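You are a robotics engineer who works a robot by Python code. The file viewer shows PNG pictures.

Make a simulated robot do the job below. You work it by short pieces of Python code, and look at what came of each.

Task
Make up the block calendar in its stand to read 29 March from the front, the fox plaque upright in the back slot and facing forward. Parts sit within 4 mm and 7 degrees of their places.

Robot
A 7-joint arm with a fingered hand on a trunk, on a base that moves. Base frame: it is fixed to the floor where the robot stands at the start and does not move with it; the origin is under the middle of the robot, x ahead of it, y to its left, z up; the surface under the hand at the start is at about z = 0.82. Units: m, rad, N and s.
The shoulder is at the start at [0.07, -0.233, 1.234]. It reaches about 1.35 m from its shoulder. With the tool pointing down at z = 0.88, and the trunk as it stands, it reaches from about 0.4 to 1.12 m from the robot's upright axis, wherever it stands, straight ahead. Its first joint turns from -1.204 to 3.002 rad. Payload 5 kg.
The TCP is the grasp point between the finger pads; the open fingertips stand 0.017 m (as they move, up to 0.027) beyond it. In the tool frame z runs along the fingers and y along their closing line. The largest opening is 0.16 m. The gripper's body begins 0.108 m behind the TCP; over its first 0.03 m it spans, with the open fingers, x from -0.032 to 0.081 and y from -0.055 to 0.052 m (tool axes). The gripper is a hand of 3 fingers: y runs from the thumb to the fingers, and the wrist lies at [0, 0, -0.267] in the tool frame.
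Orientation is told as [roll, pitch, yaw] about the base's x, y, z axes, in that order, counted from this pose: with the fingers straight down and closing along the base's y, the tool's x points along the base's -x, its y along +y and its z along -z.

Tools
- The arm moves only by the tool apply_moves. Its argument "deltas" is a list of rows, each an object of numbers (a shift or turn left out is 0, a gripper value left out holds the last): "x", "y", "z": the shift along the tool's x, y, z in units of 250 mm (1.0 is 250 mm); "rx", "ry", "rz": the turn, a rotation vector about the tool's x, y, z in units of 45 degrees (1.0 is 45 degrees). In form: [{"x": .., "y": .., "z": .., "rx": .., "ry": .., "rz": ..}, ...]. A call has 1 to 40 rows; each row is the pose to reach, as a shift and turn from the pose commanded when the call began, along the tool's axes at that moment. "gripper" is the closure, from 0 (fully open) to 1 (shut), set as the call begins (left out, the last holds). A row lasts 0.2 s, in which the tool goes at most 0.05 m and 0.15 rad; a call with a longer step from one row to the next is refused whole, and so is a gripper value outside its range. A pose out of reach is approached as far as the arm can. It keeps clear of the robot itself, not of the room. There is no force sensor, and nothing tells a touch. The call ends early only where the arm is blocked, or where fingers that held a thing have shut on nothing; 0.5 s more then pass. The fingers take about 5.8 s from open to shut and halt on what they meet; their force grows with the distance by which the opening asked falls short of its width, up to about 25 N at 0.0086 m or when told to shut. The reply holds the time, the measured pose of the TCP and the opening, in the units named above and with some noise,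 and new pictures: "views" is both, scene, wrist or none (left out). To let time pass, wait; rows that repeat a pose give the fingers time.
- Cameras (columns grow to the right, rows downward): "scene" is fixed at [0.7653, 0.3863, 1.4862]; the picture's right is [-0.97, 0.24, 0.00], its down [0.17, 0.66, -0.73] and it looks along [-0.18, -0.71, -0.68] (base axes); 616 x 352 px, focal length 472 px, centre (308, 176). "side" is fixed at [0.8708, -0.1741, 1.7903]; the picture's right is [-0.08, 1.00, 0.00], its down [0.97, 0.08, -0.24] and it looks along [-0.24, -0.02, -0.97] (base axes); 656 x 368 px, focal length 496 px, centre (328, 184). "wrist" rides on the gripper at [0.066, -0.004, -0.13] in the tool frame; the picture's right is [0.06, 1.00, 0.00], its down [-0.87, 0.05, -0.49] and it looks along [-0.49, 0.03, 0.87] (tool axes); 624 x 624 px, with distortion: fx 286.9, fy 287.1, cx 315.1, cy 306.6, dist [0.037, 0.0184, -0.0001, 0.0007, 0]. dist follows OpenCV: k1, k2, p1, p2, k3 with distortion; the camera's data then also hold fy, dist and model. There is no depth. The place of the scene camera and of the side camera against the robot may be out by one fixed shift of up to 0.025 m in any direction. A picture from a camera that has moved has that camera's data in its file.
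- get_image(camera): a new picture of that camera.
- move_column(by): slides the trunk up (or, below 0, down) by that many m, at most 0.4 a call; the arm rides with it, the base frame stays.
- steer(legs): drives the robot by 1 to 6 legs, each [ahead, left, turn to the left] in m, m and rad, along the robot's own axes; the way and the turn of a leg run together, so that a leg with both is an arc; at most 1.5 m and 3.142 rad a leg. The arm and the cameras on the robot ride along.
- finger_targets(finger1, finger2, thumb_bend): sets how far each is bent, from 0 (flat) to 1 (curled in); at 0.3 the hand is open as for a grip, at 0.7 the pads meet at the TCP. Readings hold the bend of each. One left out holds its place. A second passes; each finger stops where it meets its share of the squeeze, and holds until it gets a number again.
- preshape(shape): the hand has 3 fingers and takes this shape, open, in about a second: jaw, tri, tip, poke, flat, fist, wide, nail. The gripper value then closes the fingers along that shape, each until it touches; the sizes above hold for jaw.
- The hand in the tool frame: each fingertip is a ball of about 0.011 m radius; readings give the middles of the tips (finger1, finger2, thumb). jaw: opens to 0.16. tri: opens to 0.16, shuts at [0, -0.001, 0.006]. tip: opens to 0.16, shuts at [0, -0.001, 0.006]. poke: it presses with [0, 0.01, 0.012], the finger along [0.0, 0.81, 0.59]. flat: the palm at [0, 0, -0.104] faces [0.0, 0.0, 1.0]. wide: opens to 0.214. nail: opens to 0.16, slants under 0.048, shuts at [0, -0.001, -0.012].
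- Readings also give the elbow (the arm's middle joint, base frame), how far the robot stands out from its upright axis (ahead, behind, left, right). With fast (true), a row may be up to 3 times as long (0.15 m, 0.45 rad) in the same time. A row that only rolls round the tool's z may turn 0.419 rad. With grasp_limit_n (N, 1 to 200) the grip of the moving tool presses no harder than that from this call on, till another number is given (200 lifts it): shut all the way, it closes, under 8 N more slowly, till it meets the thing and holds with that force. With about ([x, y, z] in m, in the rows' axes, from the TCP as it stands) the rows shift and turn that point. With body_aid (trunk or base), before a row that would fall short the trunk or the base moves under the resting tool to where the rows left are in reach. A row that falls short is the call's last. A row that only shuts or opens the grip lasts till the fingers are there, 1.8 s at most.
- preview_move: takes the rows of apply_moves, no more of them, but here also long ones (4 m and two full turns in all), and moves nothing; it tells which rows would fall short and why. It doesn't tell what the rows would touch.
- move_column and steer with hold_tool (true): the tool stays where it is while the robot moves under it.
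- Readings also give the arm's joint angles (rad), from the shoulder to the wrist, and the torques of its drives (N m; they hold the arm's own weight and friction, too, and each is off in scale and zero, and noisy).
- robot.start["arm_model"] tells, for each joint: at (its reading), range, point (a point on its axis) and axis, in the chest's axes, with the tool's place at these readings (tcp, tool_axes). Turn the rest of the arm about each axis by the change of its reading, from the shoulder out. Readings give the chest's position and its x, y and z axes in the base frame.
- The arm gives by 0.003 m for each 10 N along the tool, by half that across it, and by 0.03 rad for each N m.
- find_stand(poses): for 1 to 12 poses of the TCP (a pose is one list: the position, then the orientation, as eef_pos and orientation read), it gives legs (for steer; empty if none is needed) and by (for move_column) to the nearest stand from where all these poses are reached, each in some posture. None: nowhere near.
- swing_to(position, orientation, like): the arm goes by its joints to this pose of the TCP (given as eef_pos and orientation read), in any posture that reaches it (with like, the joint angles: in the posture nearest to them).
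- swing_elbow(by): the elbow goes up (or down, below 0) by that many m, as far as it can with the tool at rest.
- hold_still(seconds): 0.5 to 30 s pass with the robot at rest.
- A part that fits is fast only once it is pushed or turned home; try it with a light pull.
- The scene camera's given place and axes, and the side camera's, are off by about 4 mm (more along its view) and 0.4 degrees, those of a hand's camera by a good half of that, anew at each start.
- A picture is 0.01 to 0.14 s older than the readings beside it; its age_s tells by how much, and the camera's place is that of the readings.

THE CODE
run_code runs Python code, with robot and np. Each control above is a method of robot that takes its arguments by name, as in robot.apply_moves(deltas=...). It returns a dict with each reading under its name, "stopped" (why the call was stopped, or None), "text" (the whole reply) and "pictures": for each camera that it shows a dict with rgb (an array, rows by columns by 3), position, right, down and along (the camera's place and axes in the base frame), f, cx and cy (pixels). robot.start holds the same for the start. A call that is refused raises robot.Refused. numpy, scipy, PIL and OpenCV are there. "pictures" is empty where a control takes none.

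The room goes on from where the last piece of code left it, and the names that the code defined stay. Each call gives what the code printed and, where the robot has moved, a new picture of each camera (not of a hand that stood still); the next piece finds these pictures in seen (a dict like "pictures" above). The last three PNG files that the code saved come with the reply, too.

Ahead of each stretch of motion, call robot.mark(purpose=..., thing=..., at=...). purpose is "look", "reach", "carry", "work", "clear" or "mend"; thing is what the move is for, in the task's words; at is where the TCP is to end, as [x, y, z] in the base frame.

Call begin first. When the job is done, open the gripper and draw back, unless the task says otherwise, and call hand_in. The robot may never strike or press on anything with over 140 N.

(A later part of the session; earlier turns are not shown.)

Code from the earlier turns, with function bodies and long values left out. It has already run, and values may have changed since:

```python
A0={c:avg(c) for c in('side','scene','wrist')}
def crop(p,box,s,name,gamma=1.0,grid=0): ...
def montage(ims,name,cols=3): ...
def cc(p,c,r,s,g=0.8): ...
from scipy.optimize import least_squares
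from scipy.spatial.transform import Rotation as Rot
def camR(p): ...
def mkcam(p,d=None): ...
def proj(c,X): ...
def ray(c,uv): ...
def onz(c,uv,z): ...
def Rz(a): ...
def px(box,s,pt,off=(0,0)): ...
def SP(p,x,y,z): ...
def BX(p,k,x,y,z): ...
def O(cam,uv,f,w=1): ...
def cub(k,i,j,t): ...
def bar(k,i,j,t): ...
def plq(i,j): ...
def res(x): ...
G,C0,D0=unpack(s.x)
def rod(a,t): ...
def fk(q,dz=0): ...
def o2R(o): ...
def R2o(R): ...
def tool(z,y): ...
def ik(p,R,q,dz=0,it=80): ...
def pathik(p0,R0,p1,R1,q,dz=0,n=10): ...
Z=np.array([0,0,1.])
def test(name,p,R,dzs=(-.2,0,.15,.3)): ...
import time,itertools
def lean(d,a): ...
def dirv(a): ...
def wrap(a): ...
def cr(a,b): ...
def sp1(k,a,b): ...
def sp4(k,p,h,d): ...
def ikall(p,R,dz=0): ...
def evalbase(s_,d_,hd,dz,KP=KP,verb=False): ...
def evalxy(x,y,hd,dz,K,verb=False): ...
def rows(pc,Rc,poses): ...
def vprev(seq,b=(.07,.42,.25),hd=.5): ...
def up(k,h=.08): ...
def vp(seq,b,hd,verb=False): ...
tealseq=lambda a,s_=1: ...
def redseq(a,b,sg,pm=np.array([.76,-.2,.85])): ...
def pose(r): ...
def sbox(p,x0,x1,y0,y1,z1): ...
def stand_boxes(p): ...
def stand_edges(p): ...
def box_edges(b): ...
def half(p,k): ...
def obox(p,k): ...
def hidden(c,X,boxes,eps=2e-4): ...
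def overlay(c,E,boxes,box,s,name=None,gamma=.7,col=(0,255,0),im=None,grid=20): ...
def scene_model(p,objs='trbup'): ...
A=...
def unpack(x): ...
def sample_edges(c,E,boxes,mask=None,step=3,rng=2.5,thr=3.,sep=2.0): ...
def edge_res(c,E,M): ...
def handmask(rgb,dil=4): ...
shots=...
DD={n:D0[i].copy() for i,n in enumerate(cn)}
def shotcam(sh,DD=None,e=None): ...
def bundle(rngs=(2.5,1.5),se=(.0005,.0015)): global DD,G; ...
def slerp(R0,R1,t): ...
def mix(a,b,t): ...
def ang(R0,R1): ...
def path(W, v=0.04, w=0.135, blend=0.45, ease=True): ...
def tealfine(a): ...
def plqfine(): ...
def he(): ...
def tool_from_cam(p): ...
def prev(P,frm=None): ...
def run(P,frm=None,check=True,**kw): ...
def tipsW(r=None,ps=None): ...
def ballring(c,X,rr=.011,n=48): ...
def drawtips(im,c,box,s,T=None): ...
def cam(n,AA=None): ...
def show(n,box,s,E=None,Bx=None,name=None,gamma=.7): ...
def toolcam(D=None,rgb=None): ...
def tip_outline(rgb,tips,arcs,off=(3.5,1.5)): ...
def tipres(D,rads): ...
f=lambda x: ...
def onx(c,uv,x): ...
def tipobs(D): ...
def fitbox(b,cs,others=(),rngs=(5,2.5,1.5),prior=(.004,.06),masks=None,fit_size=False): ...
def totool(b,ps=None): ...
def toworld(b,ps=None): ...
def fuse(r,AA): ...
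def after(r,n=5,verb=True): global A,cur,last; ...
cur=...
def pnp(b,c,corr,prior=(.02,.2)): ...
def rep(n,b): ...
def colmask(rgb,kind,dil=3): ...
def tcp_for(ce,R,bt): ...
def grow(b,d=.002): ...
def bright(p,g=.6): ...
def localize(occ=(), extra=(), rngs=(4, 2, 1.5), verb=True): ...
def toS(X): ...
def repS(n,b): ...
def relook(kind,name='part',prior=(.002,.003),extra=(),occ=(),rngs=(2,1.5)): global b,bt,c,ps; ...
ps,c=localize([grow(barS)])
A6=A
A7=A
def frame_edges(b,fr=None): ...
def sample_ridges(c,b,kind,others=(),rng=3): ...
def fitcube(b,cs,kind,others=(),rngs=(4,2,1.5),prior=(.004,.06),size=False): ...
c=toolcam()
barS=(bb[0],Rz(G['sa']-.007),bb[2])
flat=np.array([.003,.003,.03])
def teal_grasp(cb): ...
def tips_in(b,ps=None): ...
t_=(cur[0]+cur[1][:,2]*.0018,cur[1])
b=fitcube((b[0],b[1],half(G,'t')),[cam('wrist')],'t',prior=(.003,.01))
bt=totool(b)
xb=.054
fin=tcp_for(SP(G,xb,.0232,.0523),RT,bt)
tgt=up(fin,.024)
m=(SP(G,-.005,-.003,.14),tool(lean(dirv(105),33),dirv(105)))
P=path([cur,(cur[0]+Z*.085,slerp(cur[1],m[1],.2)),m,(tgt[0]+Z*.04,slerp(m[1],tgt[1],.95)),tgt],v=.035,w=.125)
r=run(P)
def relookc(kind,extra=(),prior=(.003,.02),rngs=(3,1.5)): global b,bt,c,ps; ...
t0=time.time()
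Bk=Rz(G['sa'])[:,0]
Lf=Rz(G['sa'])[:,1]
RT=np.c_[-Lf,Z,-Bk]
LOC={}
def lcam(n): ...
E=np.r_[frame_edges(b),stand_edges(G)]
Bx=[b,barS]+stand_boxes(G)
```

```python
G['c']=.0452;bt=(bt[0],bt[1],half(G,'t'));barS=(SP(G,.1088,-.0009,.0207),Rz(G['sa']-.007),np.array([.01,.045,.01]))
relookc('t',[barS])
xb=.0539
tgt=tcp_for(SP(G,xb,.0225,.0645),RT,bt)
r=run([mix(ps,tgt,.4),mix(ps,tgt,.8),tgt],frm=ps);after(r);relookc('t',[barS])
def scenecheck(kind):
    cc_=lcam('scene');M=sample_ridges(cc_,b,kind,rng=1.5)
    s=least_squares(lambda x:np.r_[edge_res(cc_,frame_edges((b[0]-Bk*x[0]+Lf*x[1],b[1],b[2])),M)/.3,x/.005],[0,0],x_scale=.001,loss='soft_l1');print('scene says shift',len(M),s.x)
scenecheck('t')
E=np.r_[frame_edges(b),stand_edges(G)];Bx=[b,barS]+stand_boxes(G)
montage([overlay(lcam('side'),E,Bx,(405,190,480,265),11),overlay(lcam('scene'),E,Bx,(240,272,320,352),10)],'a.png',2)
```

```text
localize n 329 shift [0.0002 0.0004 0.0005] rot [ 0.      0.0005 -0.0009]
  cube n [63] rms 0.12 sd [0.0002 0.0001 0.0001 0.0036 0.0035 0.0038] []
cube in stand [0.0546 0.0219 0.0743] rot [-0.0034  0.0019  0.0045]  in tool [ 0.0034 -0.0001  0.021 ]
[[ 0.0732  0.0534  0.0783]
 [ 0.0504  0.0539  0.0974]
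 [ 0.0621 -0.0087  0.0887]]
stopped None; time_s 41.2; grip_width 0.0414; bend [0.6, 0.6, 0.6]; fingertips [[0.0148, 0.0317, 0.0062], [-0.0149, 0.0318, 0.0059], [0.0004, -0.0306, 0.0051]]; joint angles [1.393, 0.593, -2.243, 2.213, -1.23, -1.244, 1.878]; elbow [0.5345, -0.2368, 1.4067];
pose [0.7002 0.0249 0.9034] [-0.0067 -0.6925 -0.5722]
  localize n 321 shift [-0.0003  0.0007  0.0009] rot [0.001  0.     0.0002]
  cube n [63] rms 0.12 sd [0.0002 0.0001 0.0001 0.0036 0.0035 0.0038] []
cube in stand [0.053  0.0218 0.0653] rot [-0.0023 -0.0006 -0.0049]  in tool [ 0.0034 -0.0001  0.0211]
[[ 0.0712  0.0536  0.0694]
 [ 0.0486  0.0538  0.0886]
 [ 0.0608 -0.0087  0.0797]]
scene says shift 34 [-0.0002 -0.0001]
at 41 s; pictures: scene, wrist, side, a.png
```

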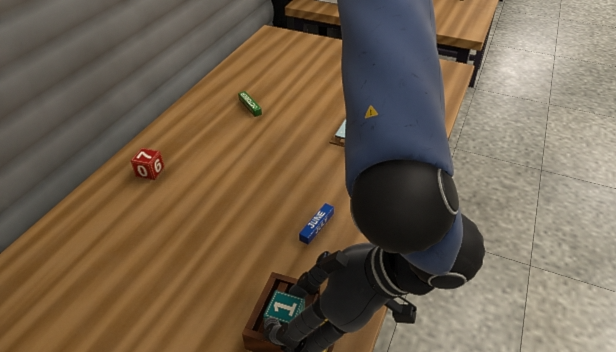

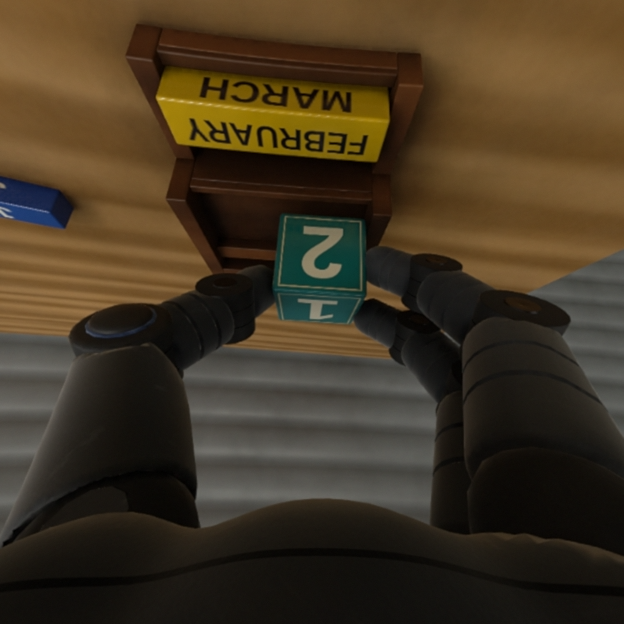

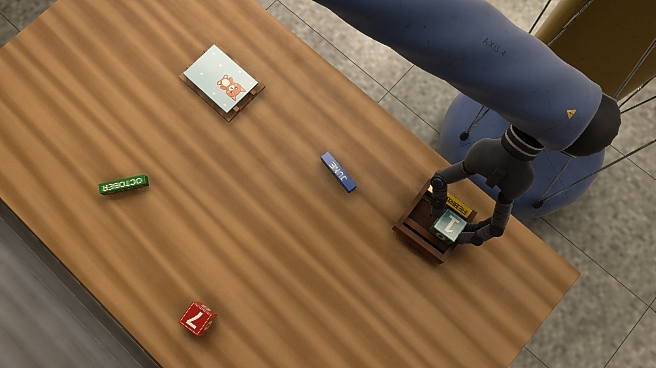

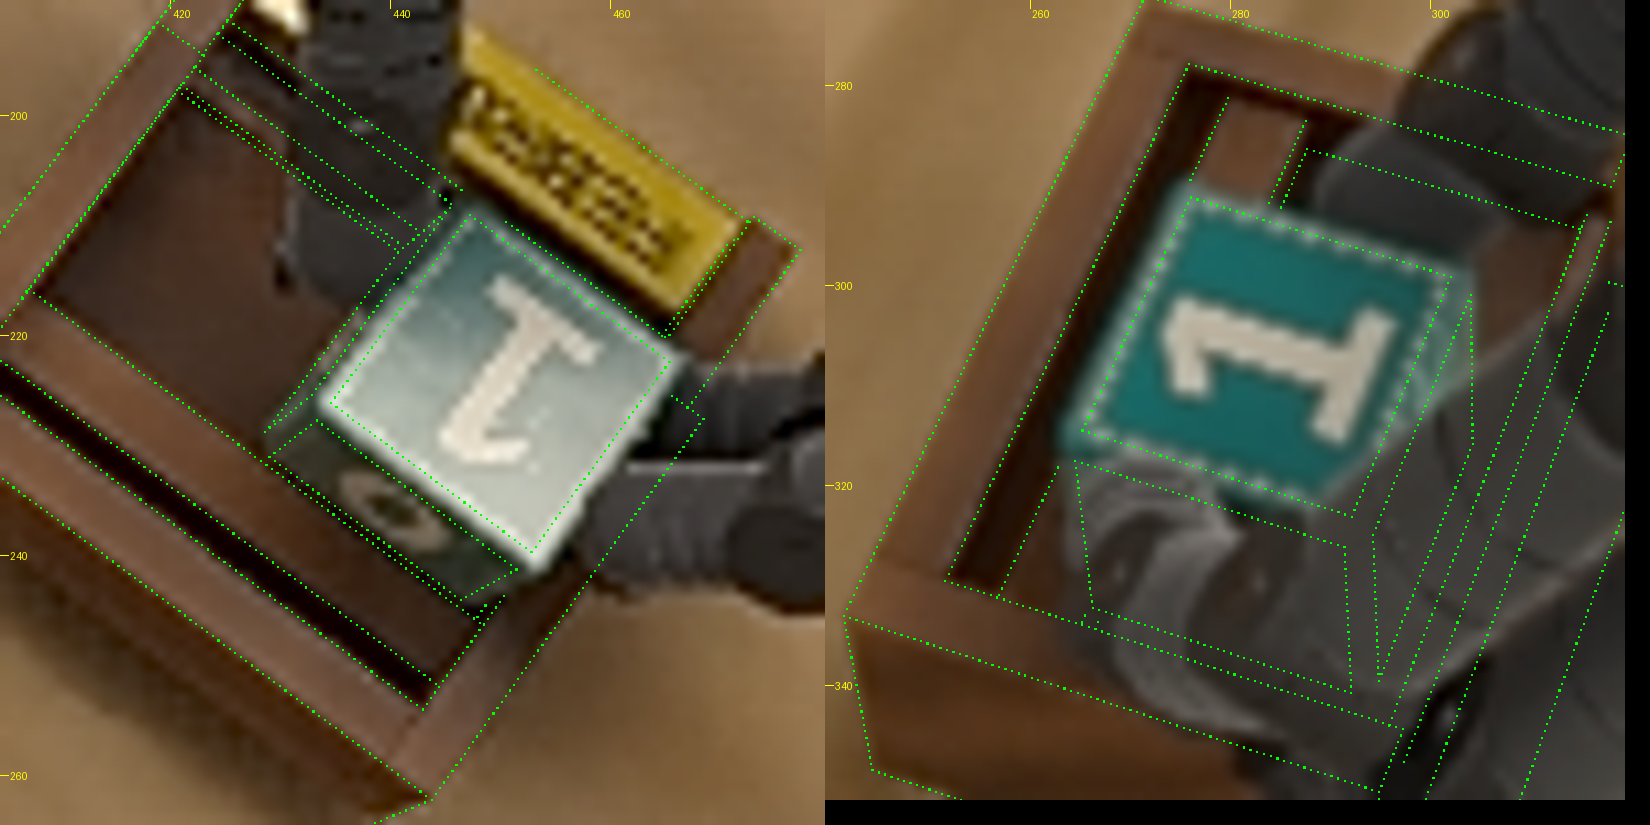

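```python
m=tcp_for(SP(G,.0543,.0236,.063),RT,bt);tgt=tcp_for(SP(G,.0543,.0238,.0592),RT,bt)
r=run([m,tgt],frm=ps);after(r);relookc('t',[barS]);scenecheck('t');print(last['joint torques'])
e=toS(b[0])
if abs(e[0]-.0539)<.0006:
    tgt=tcp_for(SP(G,.0539,.0242,.0532),RT,bt)
    r=run([mix(ps,tgt,.45),mix(ps,tgt,.8),tgt],frm=ps);after(r);relookc('t',[barS]);scenecheck('t');print(last['joint torques'])
overlay(c,np.r_[box_edges(b),stand_edges(G)],[b,barS]+stand_boxes(G),(150,150,420,340),6,'a.png',.55);
```

```text
stopped None; time_s 42.2; grip_width 0.0414; bend [0.6, 0.6, 0.6]; fingertips [[0.0155, 0.0307, 0.0057], [-0.0149, 0.0318, 0.0059], [0.0004, -0.0306, 0.0051]]; joint angles [1.349, 0.632, -2.196, 2.204, -1.185, -1.265, 1.775]; elbow [0.5085, -0.2433, 1.3897];
pose [0.6994 0.0287 0.8961] [-0.0051 -0.6928 -0.5655]
  localize n 294 shift [ 0.0008 -0.0002  0.0009] rot [ 0.0019  0.0002 -0.0015]
  cube n [63] rms 0.12 sd [0.0002 0.0001 0.0001 0.0036 0.0034 0.0038] []
cube in stand [0.0542 0.0242 0.0579] rot [-0.0057 -0.003  -0.    ]  in tool [ 0.0034 -0.0003  0.0212]
[[ 0.0737  0.0551  0.062 ]
 [ 0.0501  0.0565  0.0812]
 [ 0.0618 -0.006   0.0724]]
scene says shift 34 [ 0.0001 -0.0002]
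[45.32, 2.67, 10.84, 8.95, 0.11, -1.77, -0.15]
stopped None; time_s 42.8; grip_width 0.0417; bend [0.6, 0.6, 0.6]; fingertips [[0.0155, 0.0307, 0.0057], [-0.0149, 0.0318, 0.0059], [0.0007, -0.032, 0.0051]]; joint angles [1.361, 0.641, -2.218, 2.204, -1.098, -1.267, 1.707]; elbow [0.5079, -0.2475, 1.3963];
pose [0.6998 0.0278 0.8933] [ 0.0068 -0.6904 -0.5737]
  localize n 286 shift [0.0005 0.0002 0.0007] rot [ 0.0008 -0.0006 -0.0014]
  cube n [53] rms 0.12 sd [0.0003 0.0002 0.0001 0.0049 0.0056 0.004 ] []
cube in stand [0.0538 0.024  0.055 ] rot [ 0.0048 -0.0147 -0.0005]  in tool [ 0.0034 -0.0003  0.0212]
[[ 0.0733  0.0548  0.0594]
 [ 0.0497  0.0561  0.0786]
 [ 0.0617 -0.0078  0.069 ]]
scene says shift 35 [-0.     -0.0003]
[43.23, 2.31, 9.25, 9.81, -0.01, -0.8, -0.24]
at 43 s; pictures: scene, wrist, side, a.png
```

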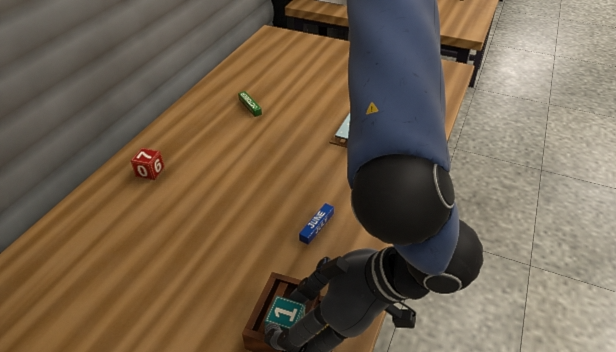

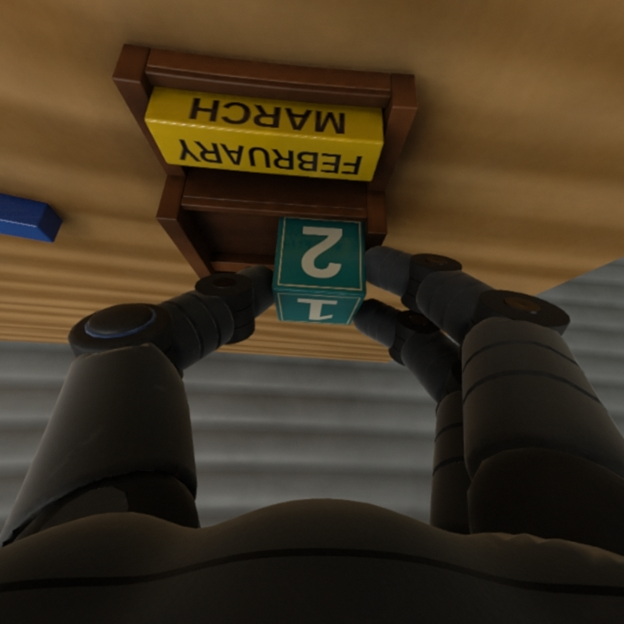

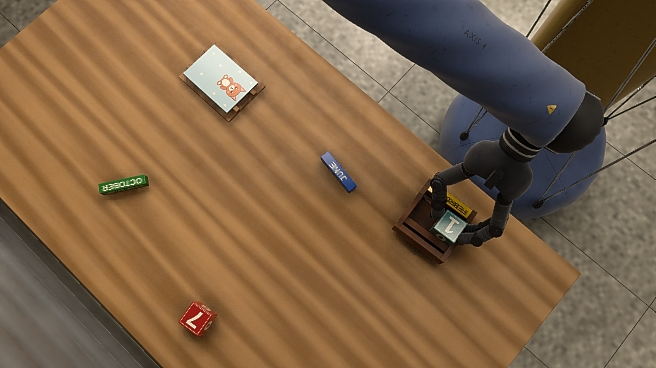

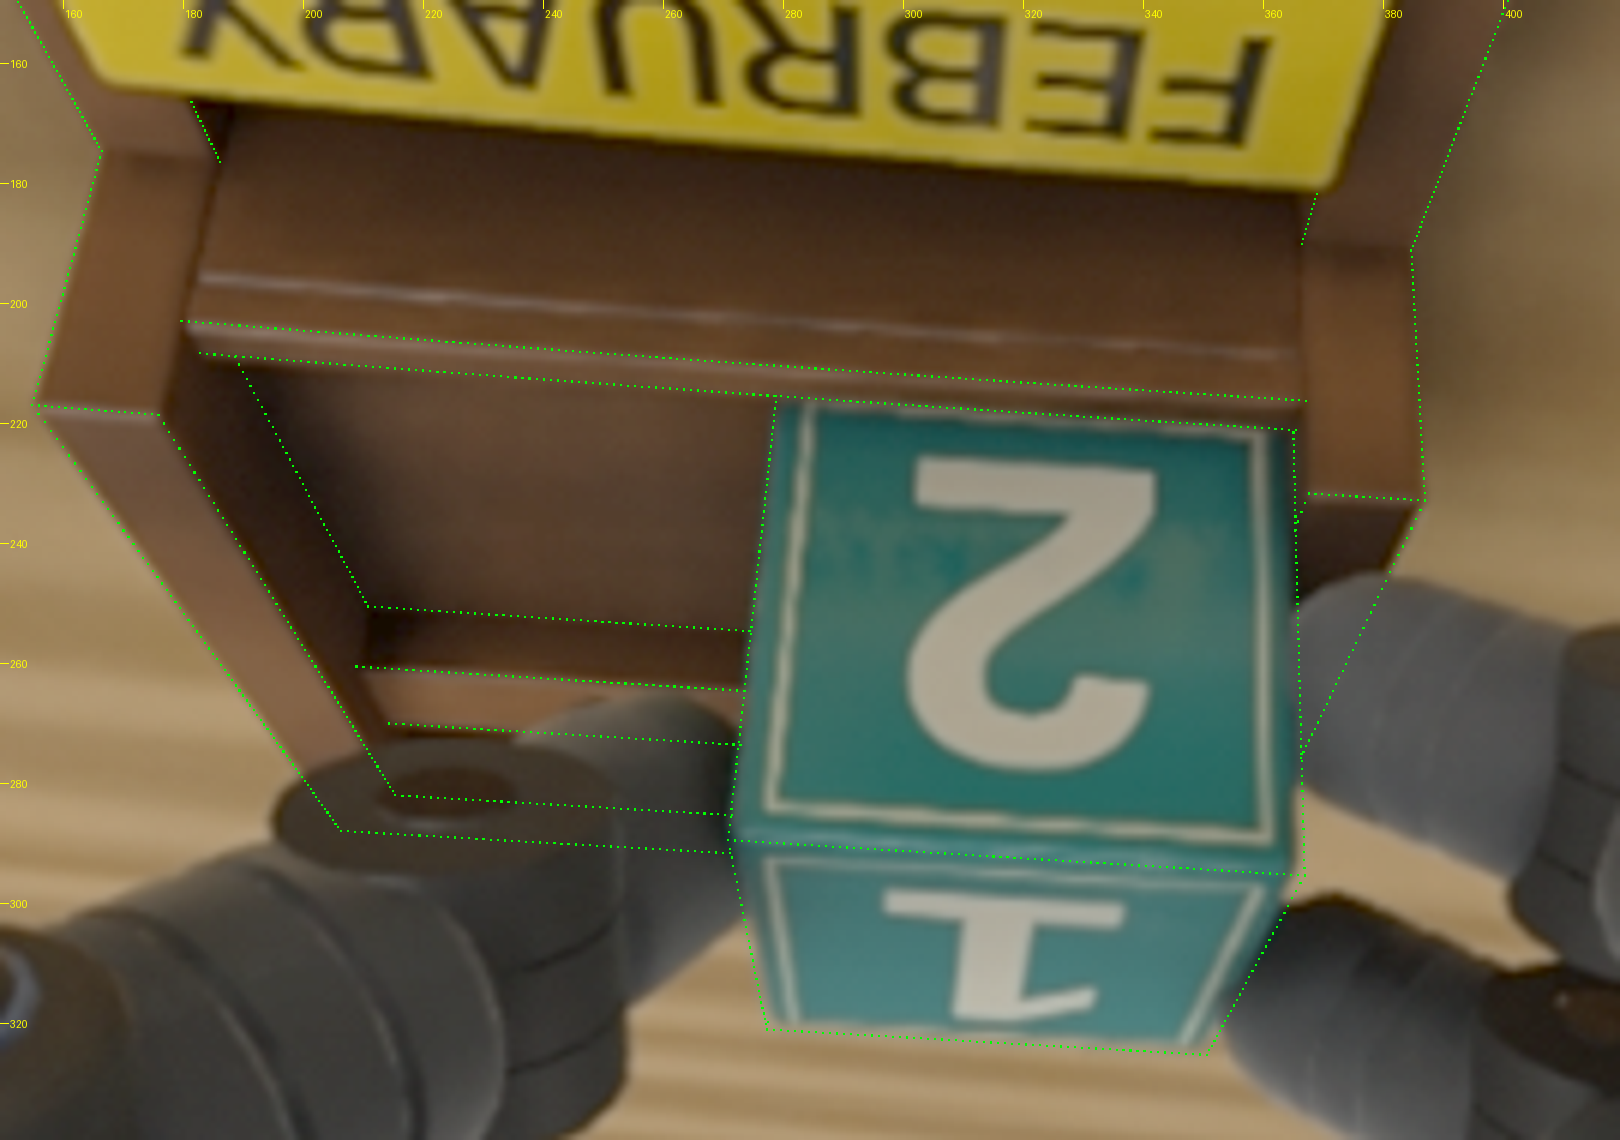

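```python
red=obox(G,'r')
red=fitcube(red,[shotcam(shots[7]),shotcam(shots[4])],'r',rngs=(4,2,1.5),prior=(np.array([.003,.003,.001]),flat));print(red[0],Rot.from_matrix(red[1]).as_euler('xyz'))
red=(np.r_[red[0][:2],G['zt']+.0226],Rz(Rot.from_matrix(red[1]).as_euler('xyz')[2]),red[2])
def cube_grasp(ce,d,a,od,oz):
    Rg=tool(lean(d,a),np.cross(Z,d));return (ce+d*od+Z*oz-Rg[:,2]*.0056+Rg[:,1]*.0003,Rg)
aR=40
g1=cube_grasp(red[0],red[1][:,1],aR,.006,.006);pg1=(g1[0]+Z*.045+red[1][:,1]*.008,g1[1])
P0_=[up(ps,.0015),up(ps,.002),up(ps,.0025)]
W=[up(ps,.0025),up(ps,.06),(pg1[0]+[-.03,.07,.04],slerp(ps[1],g1[1],.93)),pg1]
Pout=P0_+path(W,v=.042);print(len(Pout),prev(Pout+[mix(pg1,g1,.5),g1],ps))
RR=np.c_[Bk,-Lf,-Z]
for pm in([.81,-.22],[.78,-.22]):
  for yaw in(60,70,80):
    cm=np.r_[pm,G['zt']+.0226];d=dirv(yaw);Rm=np.c_[np.cross(d,Z),Z,-d]
    sd_=tcp_for(cm,Rm,totool(red,g1));g2=cube_grasp(cm,d,50,.0128,.005);f2=tcp_for(SP(G,xb,-.0228,.0545),RR,totool((cm,Rm,red[2]),g2))
    seq=path(W+[g1],.15,.4,.1,False)+path([g1,up(g1,.05),up(sd_,.05),sd_],.1,.25,.1,False)+path([sd_,up(sd_,.02),up(g2,.02),g2],.1,.25,.1,False)+path([g2,up(g2,.1),up(f2,.07),f2],.1,.25,.1,False)
    print(pm,yaw,len(seq),prev(seq,ps))
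```

```text
cube n [59, 8] rms 0.22 sd [0.0002 0.0003 0.0002 0.0049 0.0031 0.0067] []
[ 0.907  -0.421   0.8442] [-0.0024 -0.0063 -0.509 ]
22 every row is in reach
[0.81, -0.22] 60 30 every row is in reach
[0.81, -0.22] 70 30 every row is in reach
[0.81, -0.22] 80 31 every row is in reach
[0.78, -0.22] 60 30 every row is in reach
[0.78, -0.22] 70 30 every row is in reach
[0.78, -0.22] 80 31 every row is in reach
at 43 s; pictures: scene, wrist, side
```

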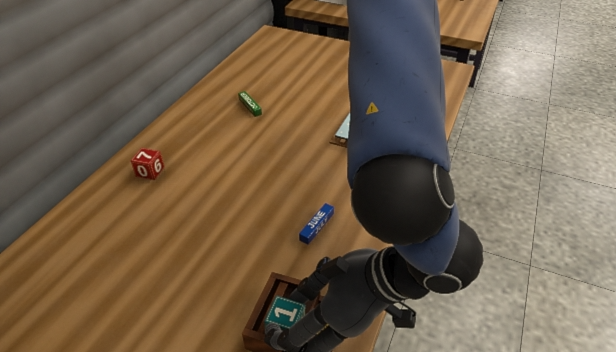

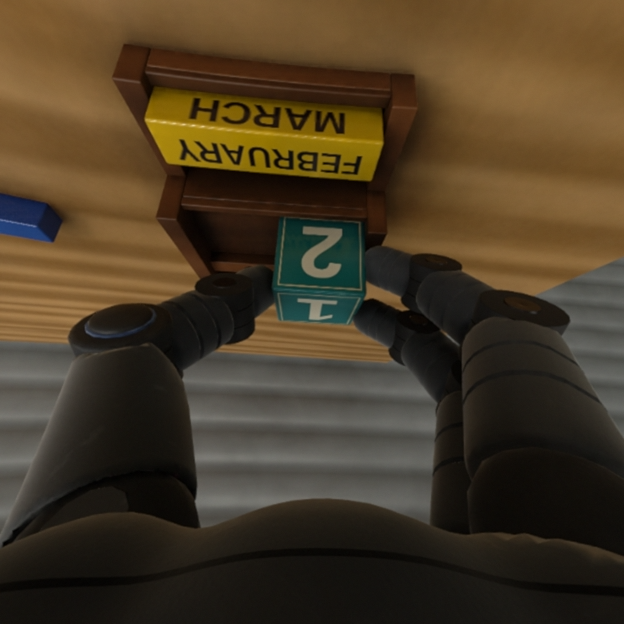

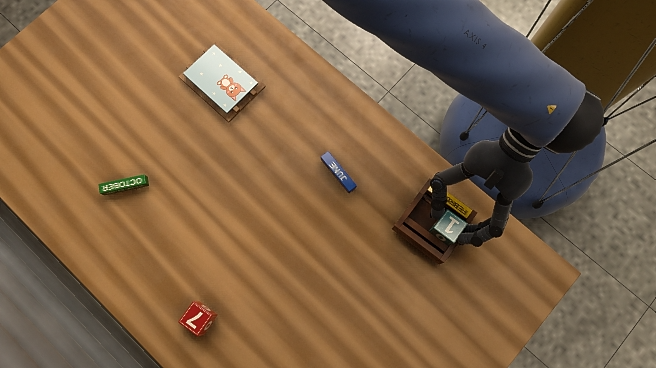

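```python
robot.mark(purpose='clear',thing='teal day cube (2)',at=(ps[0]+Z*.045).round(3).tolist())
r=run(P0_+[up(ps,h) for h in(.004,.015,.032,.045)],frm=ps,gripper=.59);after(r)
tealS=(SP(G,.0539,.024,.054),RT,half(G,'t'))
ps,c=localize([grow(tealS,.003),grow(barS)]);tealS=fitcube(tealS,[c],'t',others=stand_boxes(G),prior=(.002,.02));print('teal',toS(tealS[0]),Rot.from_matrix(tealS[1]@RT.T).as_rotvec())
assert np.abs(toS(tealS[0])-[.0539,.024,.054]).max()<.002
robot.mark(purpose='reach',thing='red day cube (6 turned to 9)',at=g1[0].round(3).tolist())
P=path([cur,(cur[0]+[.025,-.05,.025],slerp(cur[1],g1[1],.12)),(pg1[0]+[-.03,.07,.04],slerp(cur[1],g1[1],.93)),pg1],v=.042)
r=run(P);after(r);print(pg1[0],R2o(pg1[1]))
b=fitcube(red,[cam('wrist')],'r',rngs=(6,3,1.5),prior=(.003,flat));rep('red',b);print(red[0])
show('wrist',(200,200,440,360),6,np.r_[box_edges(b),frame_edges(b)],[b],'a.png');
```

```text
stopped None; time_s 44.7; grip_width 0.0651; bend [0.54, 0.54, 0.54]; fingertips [[0.0149, 0.044, 0.0064], [-0.0154, 0.0431, 0.0054], [-0.0001, -0.0448, 0.0055]]; joint angles [1.412, 0.607, -2.185, 2.272, -1.374, -1.213, 1.983]; elbow [0.5272, -0.2399, 1.4164];
pose [0.701  0.0303 0.9386] [ 0.0104 -0.6873 -0.5734]
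  localize n 286 shift [-0.0005  0.0007  0.0003] rot [-0.0008  0.0005  0.0006]
  cube n [54] rms 0.12 sd [0.0003 0.0002 0.0003 0.0057 0.0079 0.0043] []
teal [0.054  0.0241 0.0532] [0.0015 0.002  0.0002]
stopped None; time_s 48.8; grip_width 0.0652; bend [0.54, 0.54, 0.54]; fingertips [[0.0149, 0.044, 0.0064], [-0.0154, 0.0431, 0.0054], [-0.0001, -0.0448, 0.0055]]; joint angles [1.379, 0.239, -2.313, 0.527, -1.339, -0.059, -1.012]; elbow [0.6609, -0.0904, 1.3835];
pose [ 0.915  -0.4065  0.9002] [-0.002   0.7026  1.0569]
[ 0.9153 -0.4055  0.8984] [0.     0.6981 1.0618]
  cube n [34] rms 0.12 sd [0.0001 0.0001 0.0004 0.003  0.003  0.0046] []
red tool [-0.0245 -0.0001  0.0572] world [ 0.9062 -0.4226  0.8407] [ 0.0001 -0.0002 -0.5117] size [0.0452 0.0452 0.0452]
[ 0.907  -0.421   0.8431]
at 49 s; pictures: scene, wrist, side, a.png
```

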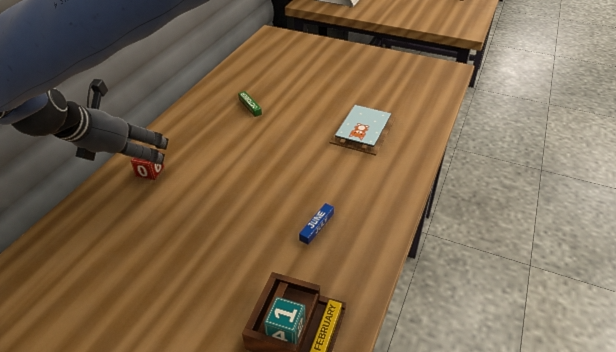

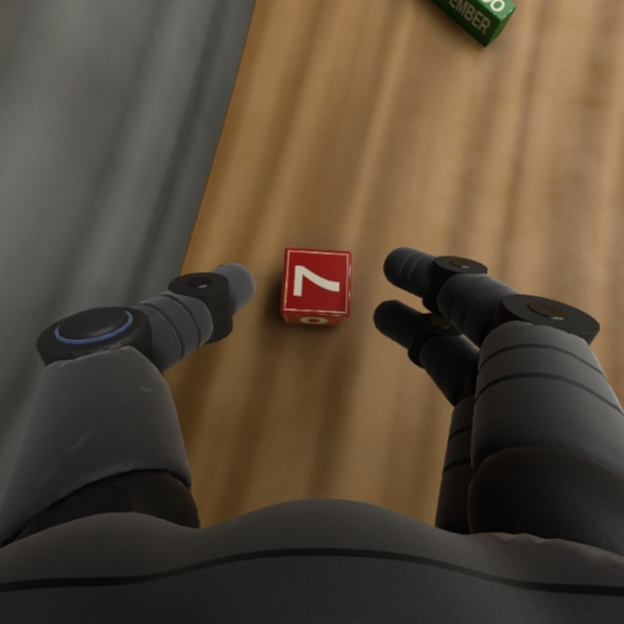

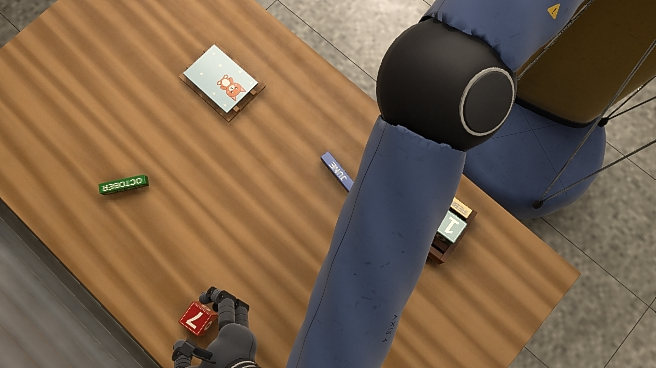

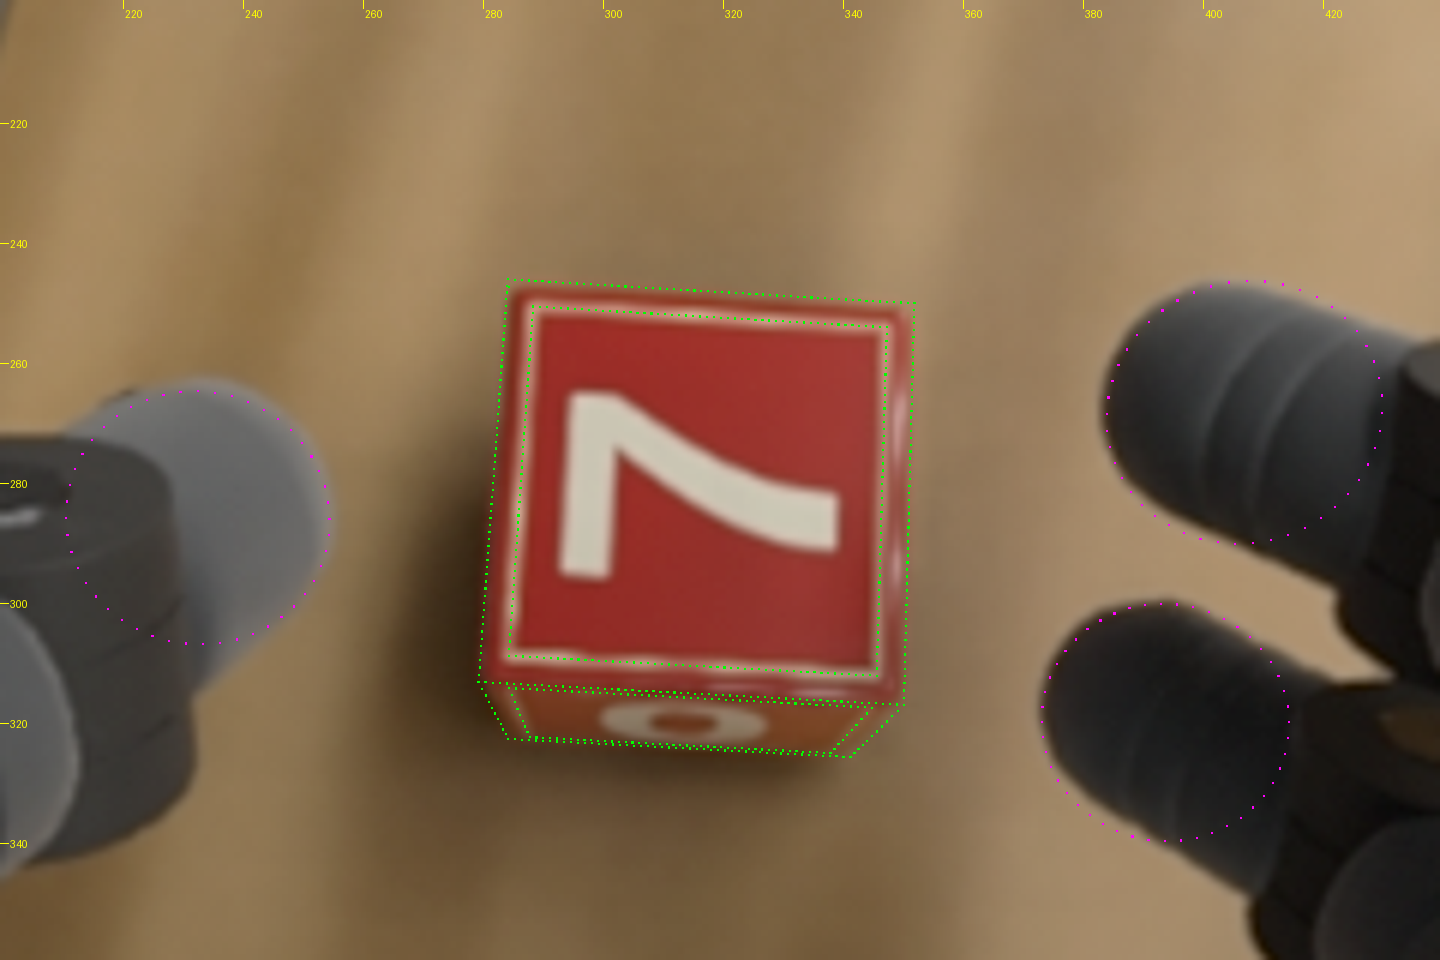

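```python
red=(b[0]+Z*.0012,Rz(-.511),b[2]);g1=cube_grasp(red[0],red[1][:,1],aR,.007,.006)
r=run(path([cur,g1],v=.02));after(r);print(g1[0],R2o(g1[1]))
b=fitcube(red,[cam('wrist')],'r',rngs=(7,3,1.5),prior=(.003,flat));rep('red',b);T=tips_in(b);print(T)
if abs(T[:2,0].mean()+T[2,0])<.005 and .004<T[2,1]<.011 and .003<T[2,2]<.011:
    r=run([cur]*3,gripper=1.0,grasp_limit_n=10,check=False);after(r)
    b=fitcube(b,[cam('wrist')],'r',rngs=(6,3,1.5),prior=(.003,np.array([.005,.005,.03])));rep('red',b);print(tips_in(b));bt=totool(b)
show('wrist',(200,200,440,360),6,np.r_[box_edges(b),frame_edges(b)],[b],'a.png');
```

```text
stopped None; time_s 51.2; grip_width 0.0652; bend [0.54, 0.54, 0.54]; fingertips [[0.0149, 0.044, 0.0064], [-0.0154, 0.0431, 0.0054], [-0.0001, -0.0448, 0.0055]]; joint angles [1.22, 0.106, -2.508, 0.161, -1.265, 0.185, -1.112]; elbow [0.6701, -0.0204, 1.2928];
pose [ 0.9119 -0.4179  0.852 ] [0.0004 0.7031 1.0568]
[ 0.9111 -0.4132  0.8522] [0.     0.6981 1.0598]
  cube n [36] rms 0.13 sd [0.0001 0.0001 0.0002 0.003  0.003  0.0035] []
red tool [-0.0025  0.0024  0.012 ] world [ 0.9069 -0.4218  0.8412] [-0.0005 -0.0001 -0.5134] size [0.0452 0.0452 0.0452]
[[-0.0416 -0.0096  0.0156]
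 [-0.0407  0.0142 -0.0033]
 [ 0.0472  0.0024  0.0065]]
at 51 s; pictures: scene, wrist, side, a.png
```

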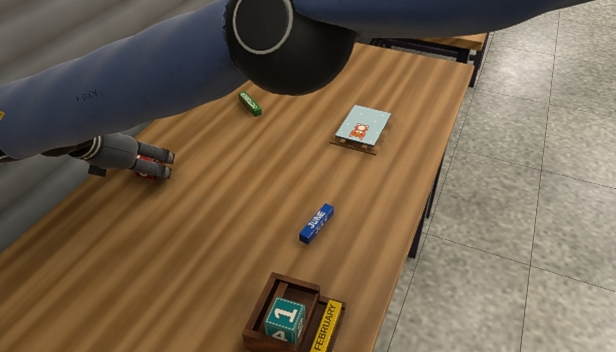

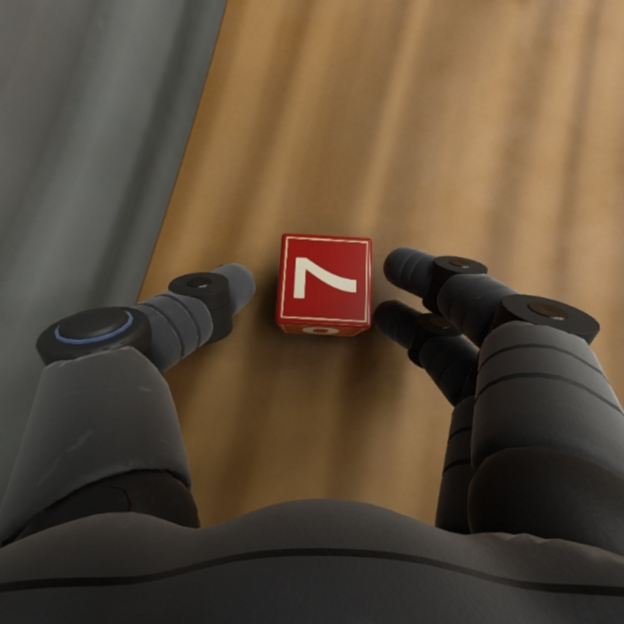

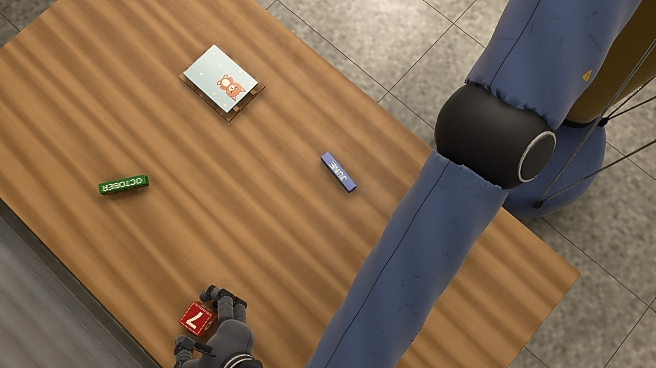

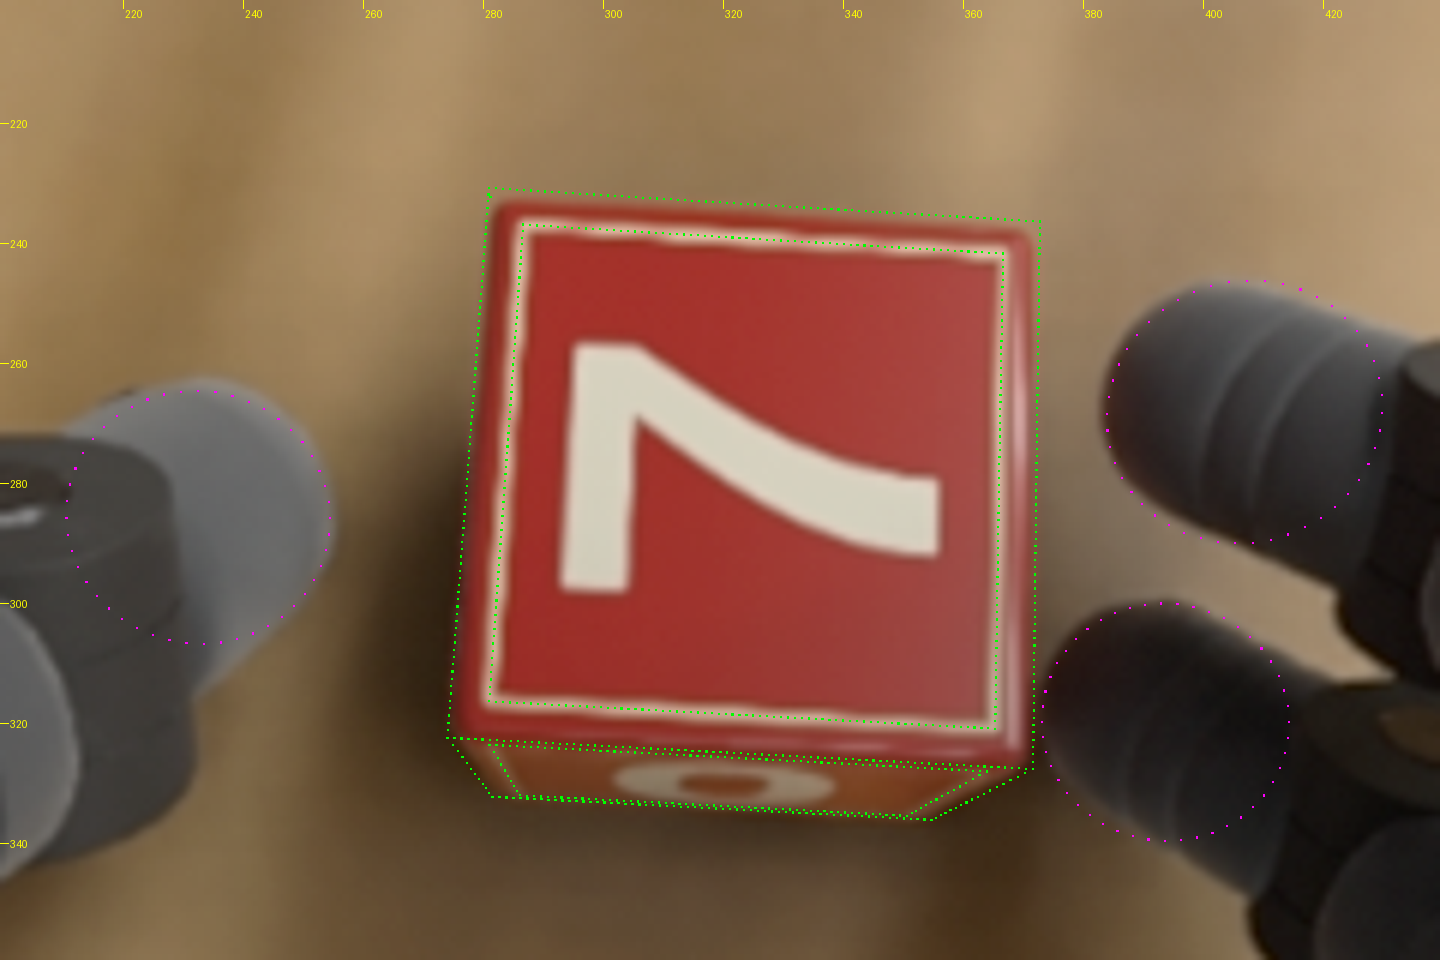

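```python
t_=(cur[0]+b[1][:,1]*.0052+cur[1][:,1]*.0025+Z*.0012,cur[1])
r=run([t_]*4,gripper=1.0,grasp_limit_n=10,check=False);after(r)
b=fitcube(b,[cam('wrist')],'r',rngs=(7,3,1.5),prior=(.003,np.array([.005,.005,.03])));rep('red',b);print(tips_in(b));bt=totool(b);zred=b[0][2]
show('wrist',(200,200,440,360),6,np.r_[box_edges(b),frame_edges(b)],[b],'a.png');
```

```text
stopped None; time_s 53.1; grip_width 0.0413; bend [0.6, 0.6, 0.6]; fingertips [[0.0151, 0.0307, 0.0059], [-0.0158, 0.0316, 0.0059], [0.0001, -0.0313, 0.0047]]; joint angles [1.276, 0.178, -2.328, 0.332, -1.29, -0.014, -1.089]; elbow [0.6671, -0.055, 1.3262];
pose [ 0.9104 -0.4107  0.8542] [0.0006 0.6988 1.0613]
  cube n [36] rms 0.13 sd [0.0001 0.0001 0.0003 0.0046 0.0048 0.0035] []
red tool [ 0.0014 -0.0003  0.0169] world [ 0.9048 -0.4212  0.8422] [-0.0012 -0.0003 -0.5057] size [0.0452 0.0452 0.0452]
[[-0.031  -0.0033  0.0173]
 [-0.0318  0.0204 -0.0026]
 [ 0.031   0.0087  0.0085]]
at 53 s; pictures: scene, wrist, side, a.png
```

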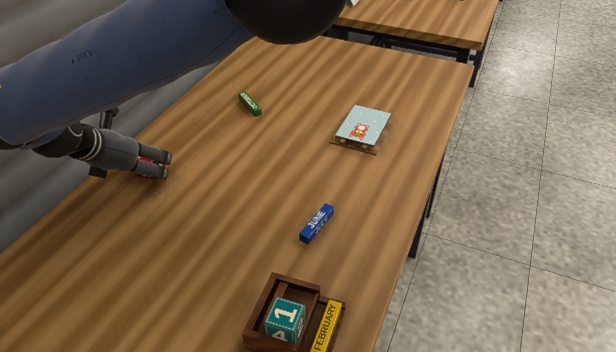

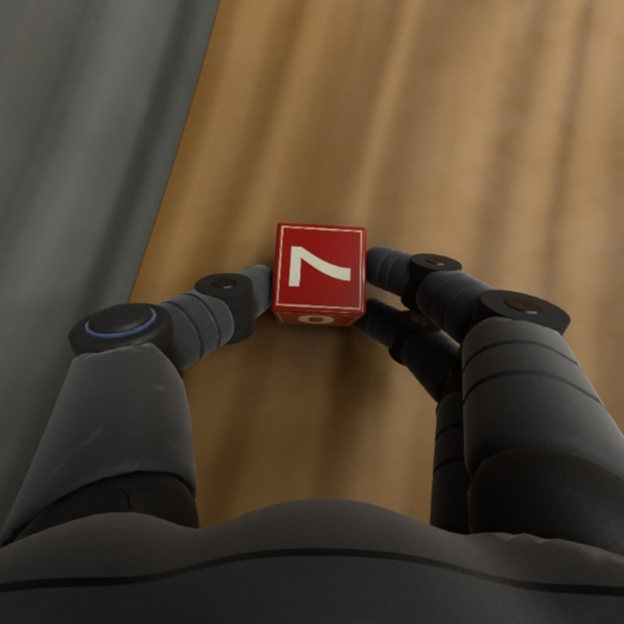

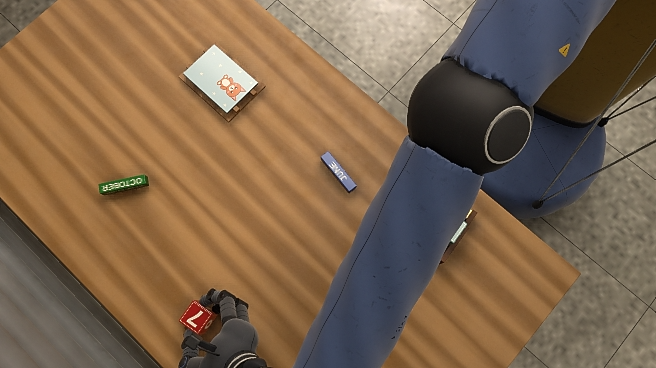

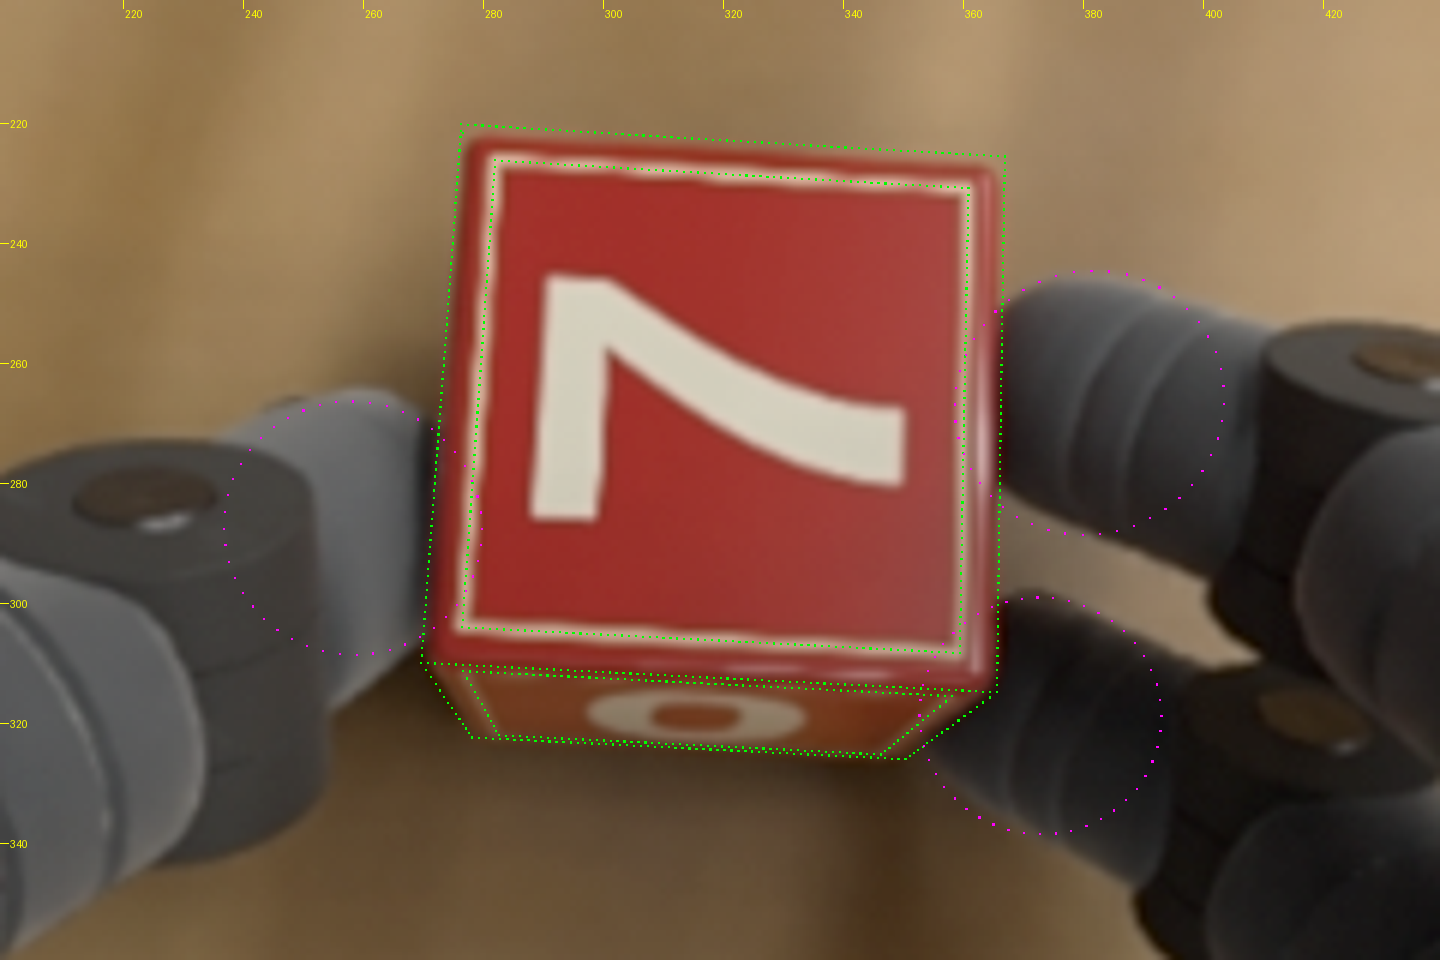

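```python
cm=np.array([.80,-.215,.8427]);d=dirv(68);Rm=np.c_[np.cross(d,Z),Z,-d];sd_=tcp_for(cm,Rm,bt)
robot.mark(purpose='carry',thing='red day cube (6 turned to 9)',at=sd_[0].round(3).tolist())
P=path([cur,(cur[0]+[-.008,.015,.05],slerp(cur[1],sd_[1],.08)),(sd_[0]+Z*.045,slerp(cur[1],sd_[1],.97)),up(sd_,.007)],v=.03,w=.125)
print(len(P),np.array([toworld(bt,p)[0][2]-.8427 for p in P]))
r=run(P);after(r);print(last['joint torques'])
b=fitcube(toworld(bt),[cam('wrist')],'r',rngs=(4,2,1.5),prior=(.002,.008));rep('red',b);bt=totool(b);print(Rot.from_matrix(b[1]@Rm.T).as_rotvec())
sd_=tcp_for(np.r_[b[0][:2],.8422],Rm,bt)
r=run([mix(cur,sd_,.5),mix(cur,sd_,.85),sd_]);after(r);print(sd_[0],last['joint torques'])
b=fitcube(toworld(bt),[cam('wrist')],'r',rngs=(4,2,1.5),prior=(.002,.008));rep('red',b);print(Rot.from_matrix(b[1]@Rm.T).as_rotvec())
u=proj(cam('scene'),b[0])[0].astype(int)
show('scene',(u[0]-40,u[1]-40,u[0]+40,u[1]+30),12,frame_edges(b),[b],'a.png');
```

```text
16 [0.0115 0.0349 0.045  0.0455 0.0443 0.0434 0.0427 0.0423 0.0421 0.0422 0.0424 0.0429 0.0433 0.0335 0.0159 0.007 ]
stopped None; time_s 57.7; grip_width 0.0413; bend [0.6, 0.6, 0.6]; fingertips [[0.0151, 0.0307, 0.0059], [-0.0158, 0.0316, 0.0059], [0.0001, -0.0313, 0.0047]]; joint angles [1.126, 0.925, -1.686, 1.121, -0.824, 0.81, -1.299]; elbow [0.3495, -0.3069, 1.3498];
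pose [ 0.7976 -0.2237  0.8615] [ 0.0063 -0.8723  1.1828]
[48.79, 16.09, 14.15, 2.79, 1.12, 0.51, -0.11]
  cube n [36] rms 0.11 sd [0.0002 0.0003 0.0002 0.006  0.0038 0.0072] []
red tool [ 0.0016 -0.0003  0.0168] world [ 0.8023 -0.2128  0.8495] [ 1.5686 -0.0002 -0.3847] size [0.0452 0.0452 0.0452]
[-0.0021  0.0007 -0.0007]
stopped None; time_s 58.6; grip_width 0.0413; bend [0.6, 0.6, 0.6]; fingertips [[0.0151, 0.0307, 0.0059], [-0.0158, 0.0316, 0.0059], [0.0001, -0.0313, 0.0047]]; joint angles [1.119, 0.92, -1.689, 1.108, -0.819, 0.813, -1.304]; elbow [0.3506, -0.3069, 1.3487];
pose [ 0.7963 -0.2241  0.8535] [ 0.0067 -0.8725  1.1815]
[ 0.7976 -0.2238  0.8542] [49.76, 15.88, 14.07, 2.7, 1.21, 0.7, -0.23]
  cube n [36] rms 0.11 sd [0.0002 0.0003 0.0002 0.006  0.0038 0.0072] []
red tool [ 0.0016 -0.0003  0.0167] world [ 0.8009 -0.2133  0.8415] [ 1.5677 -0.0001 -0.3863] size [0.0452 0.0452 0.0452]
[-0.0029  0.0011 -0.0023]
at 59 s; pictures: scene, wrist, side, a.png
```

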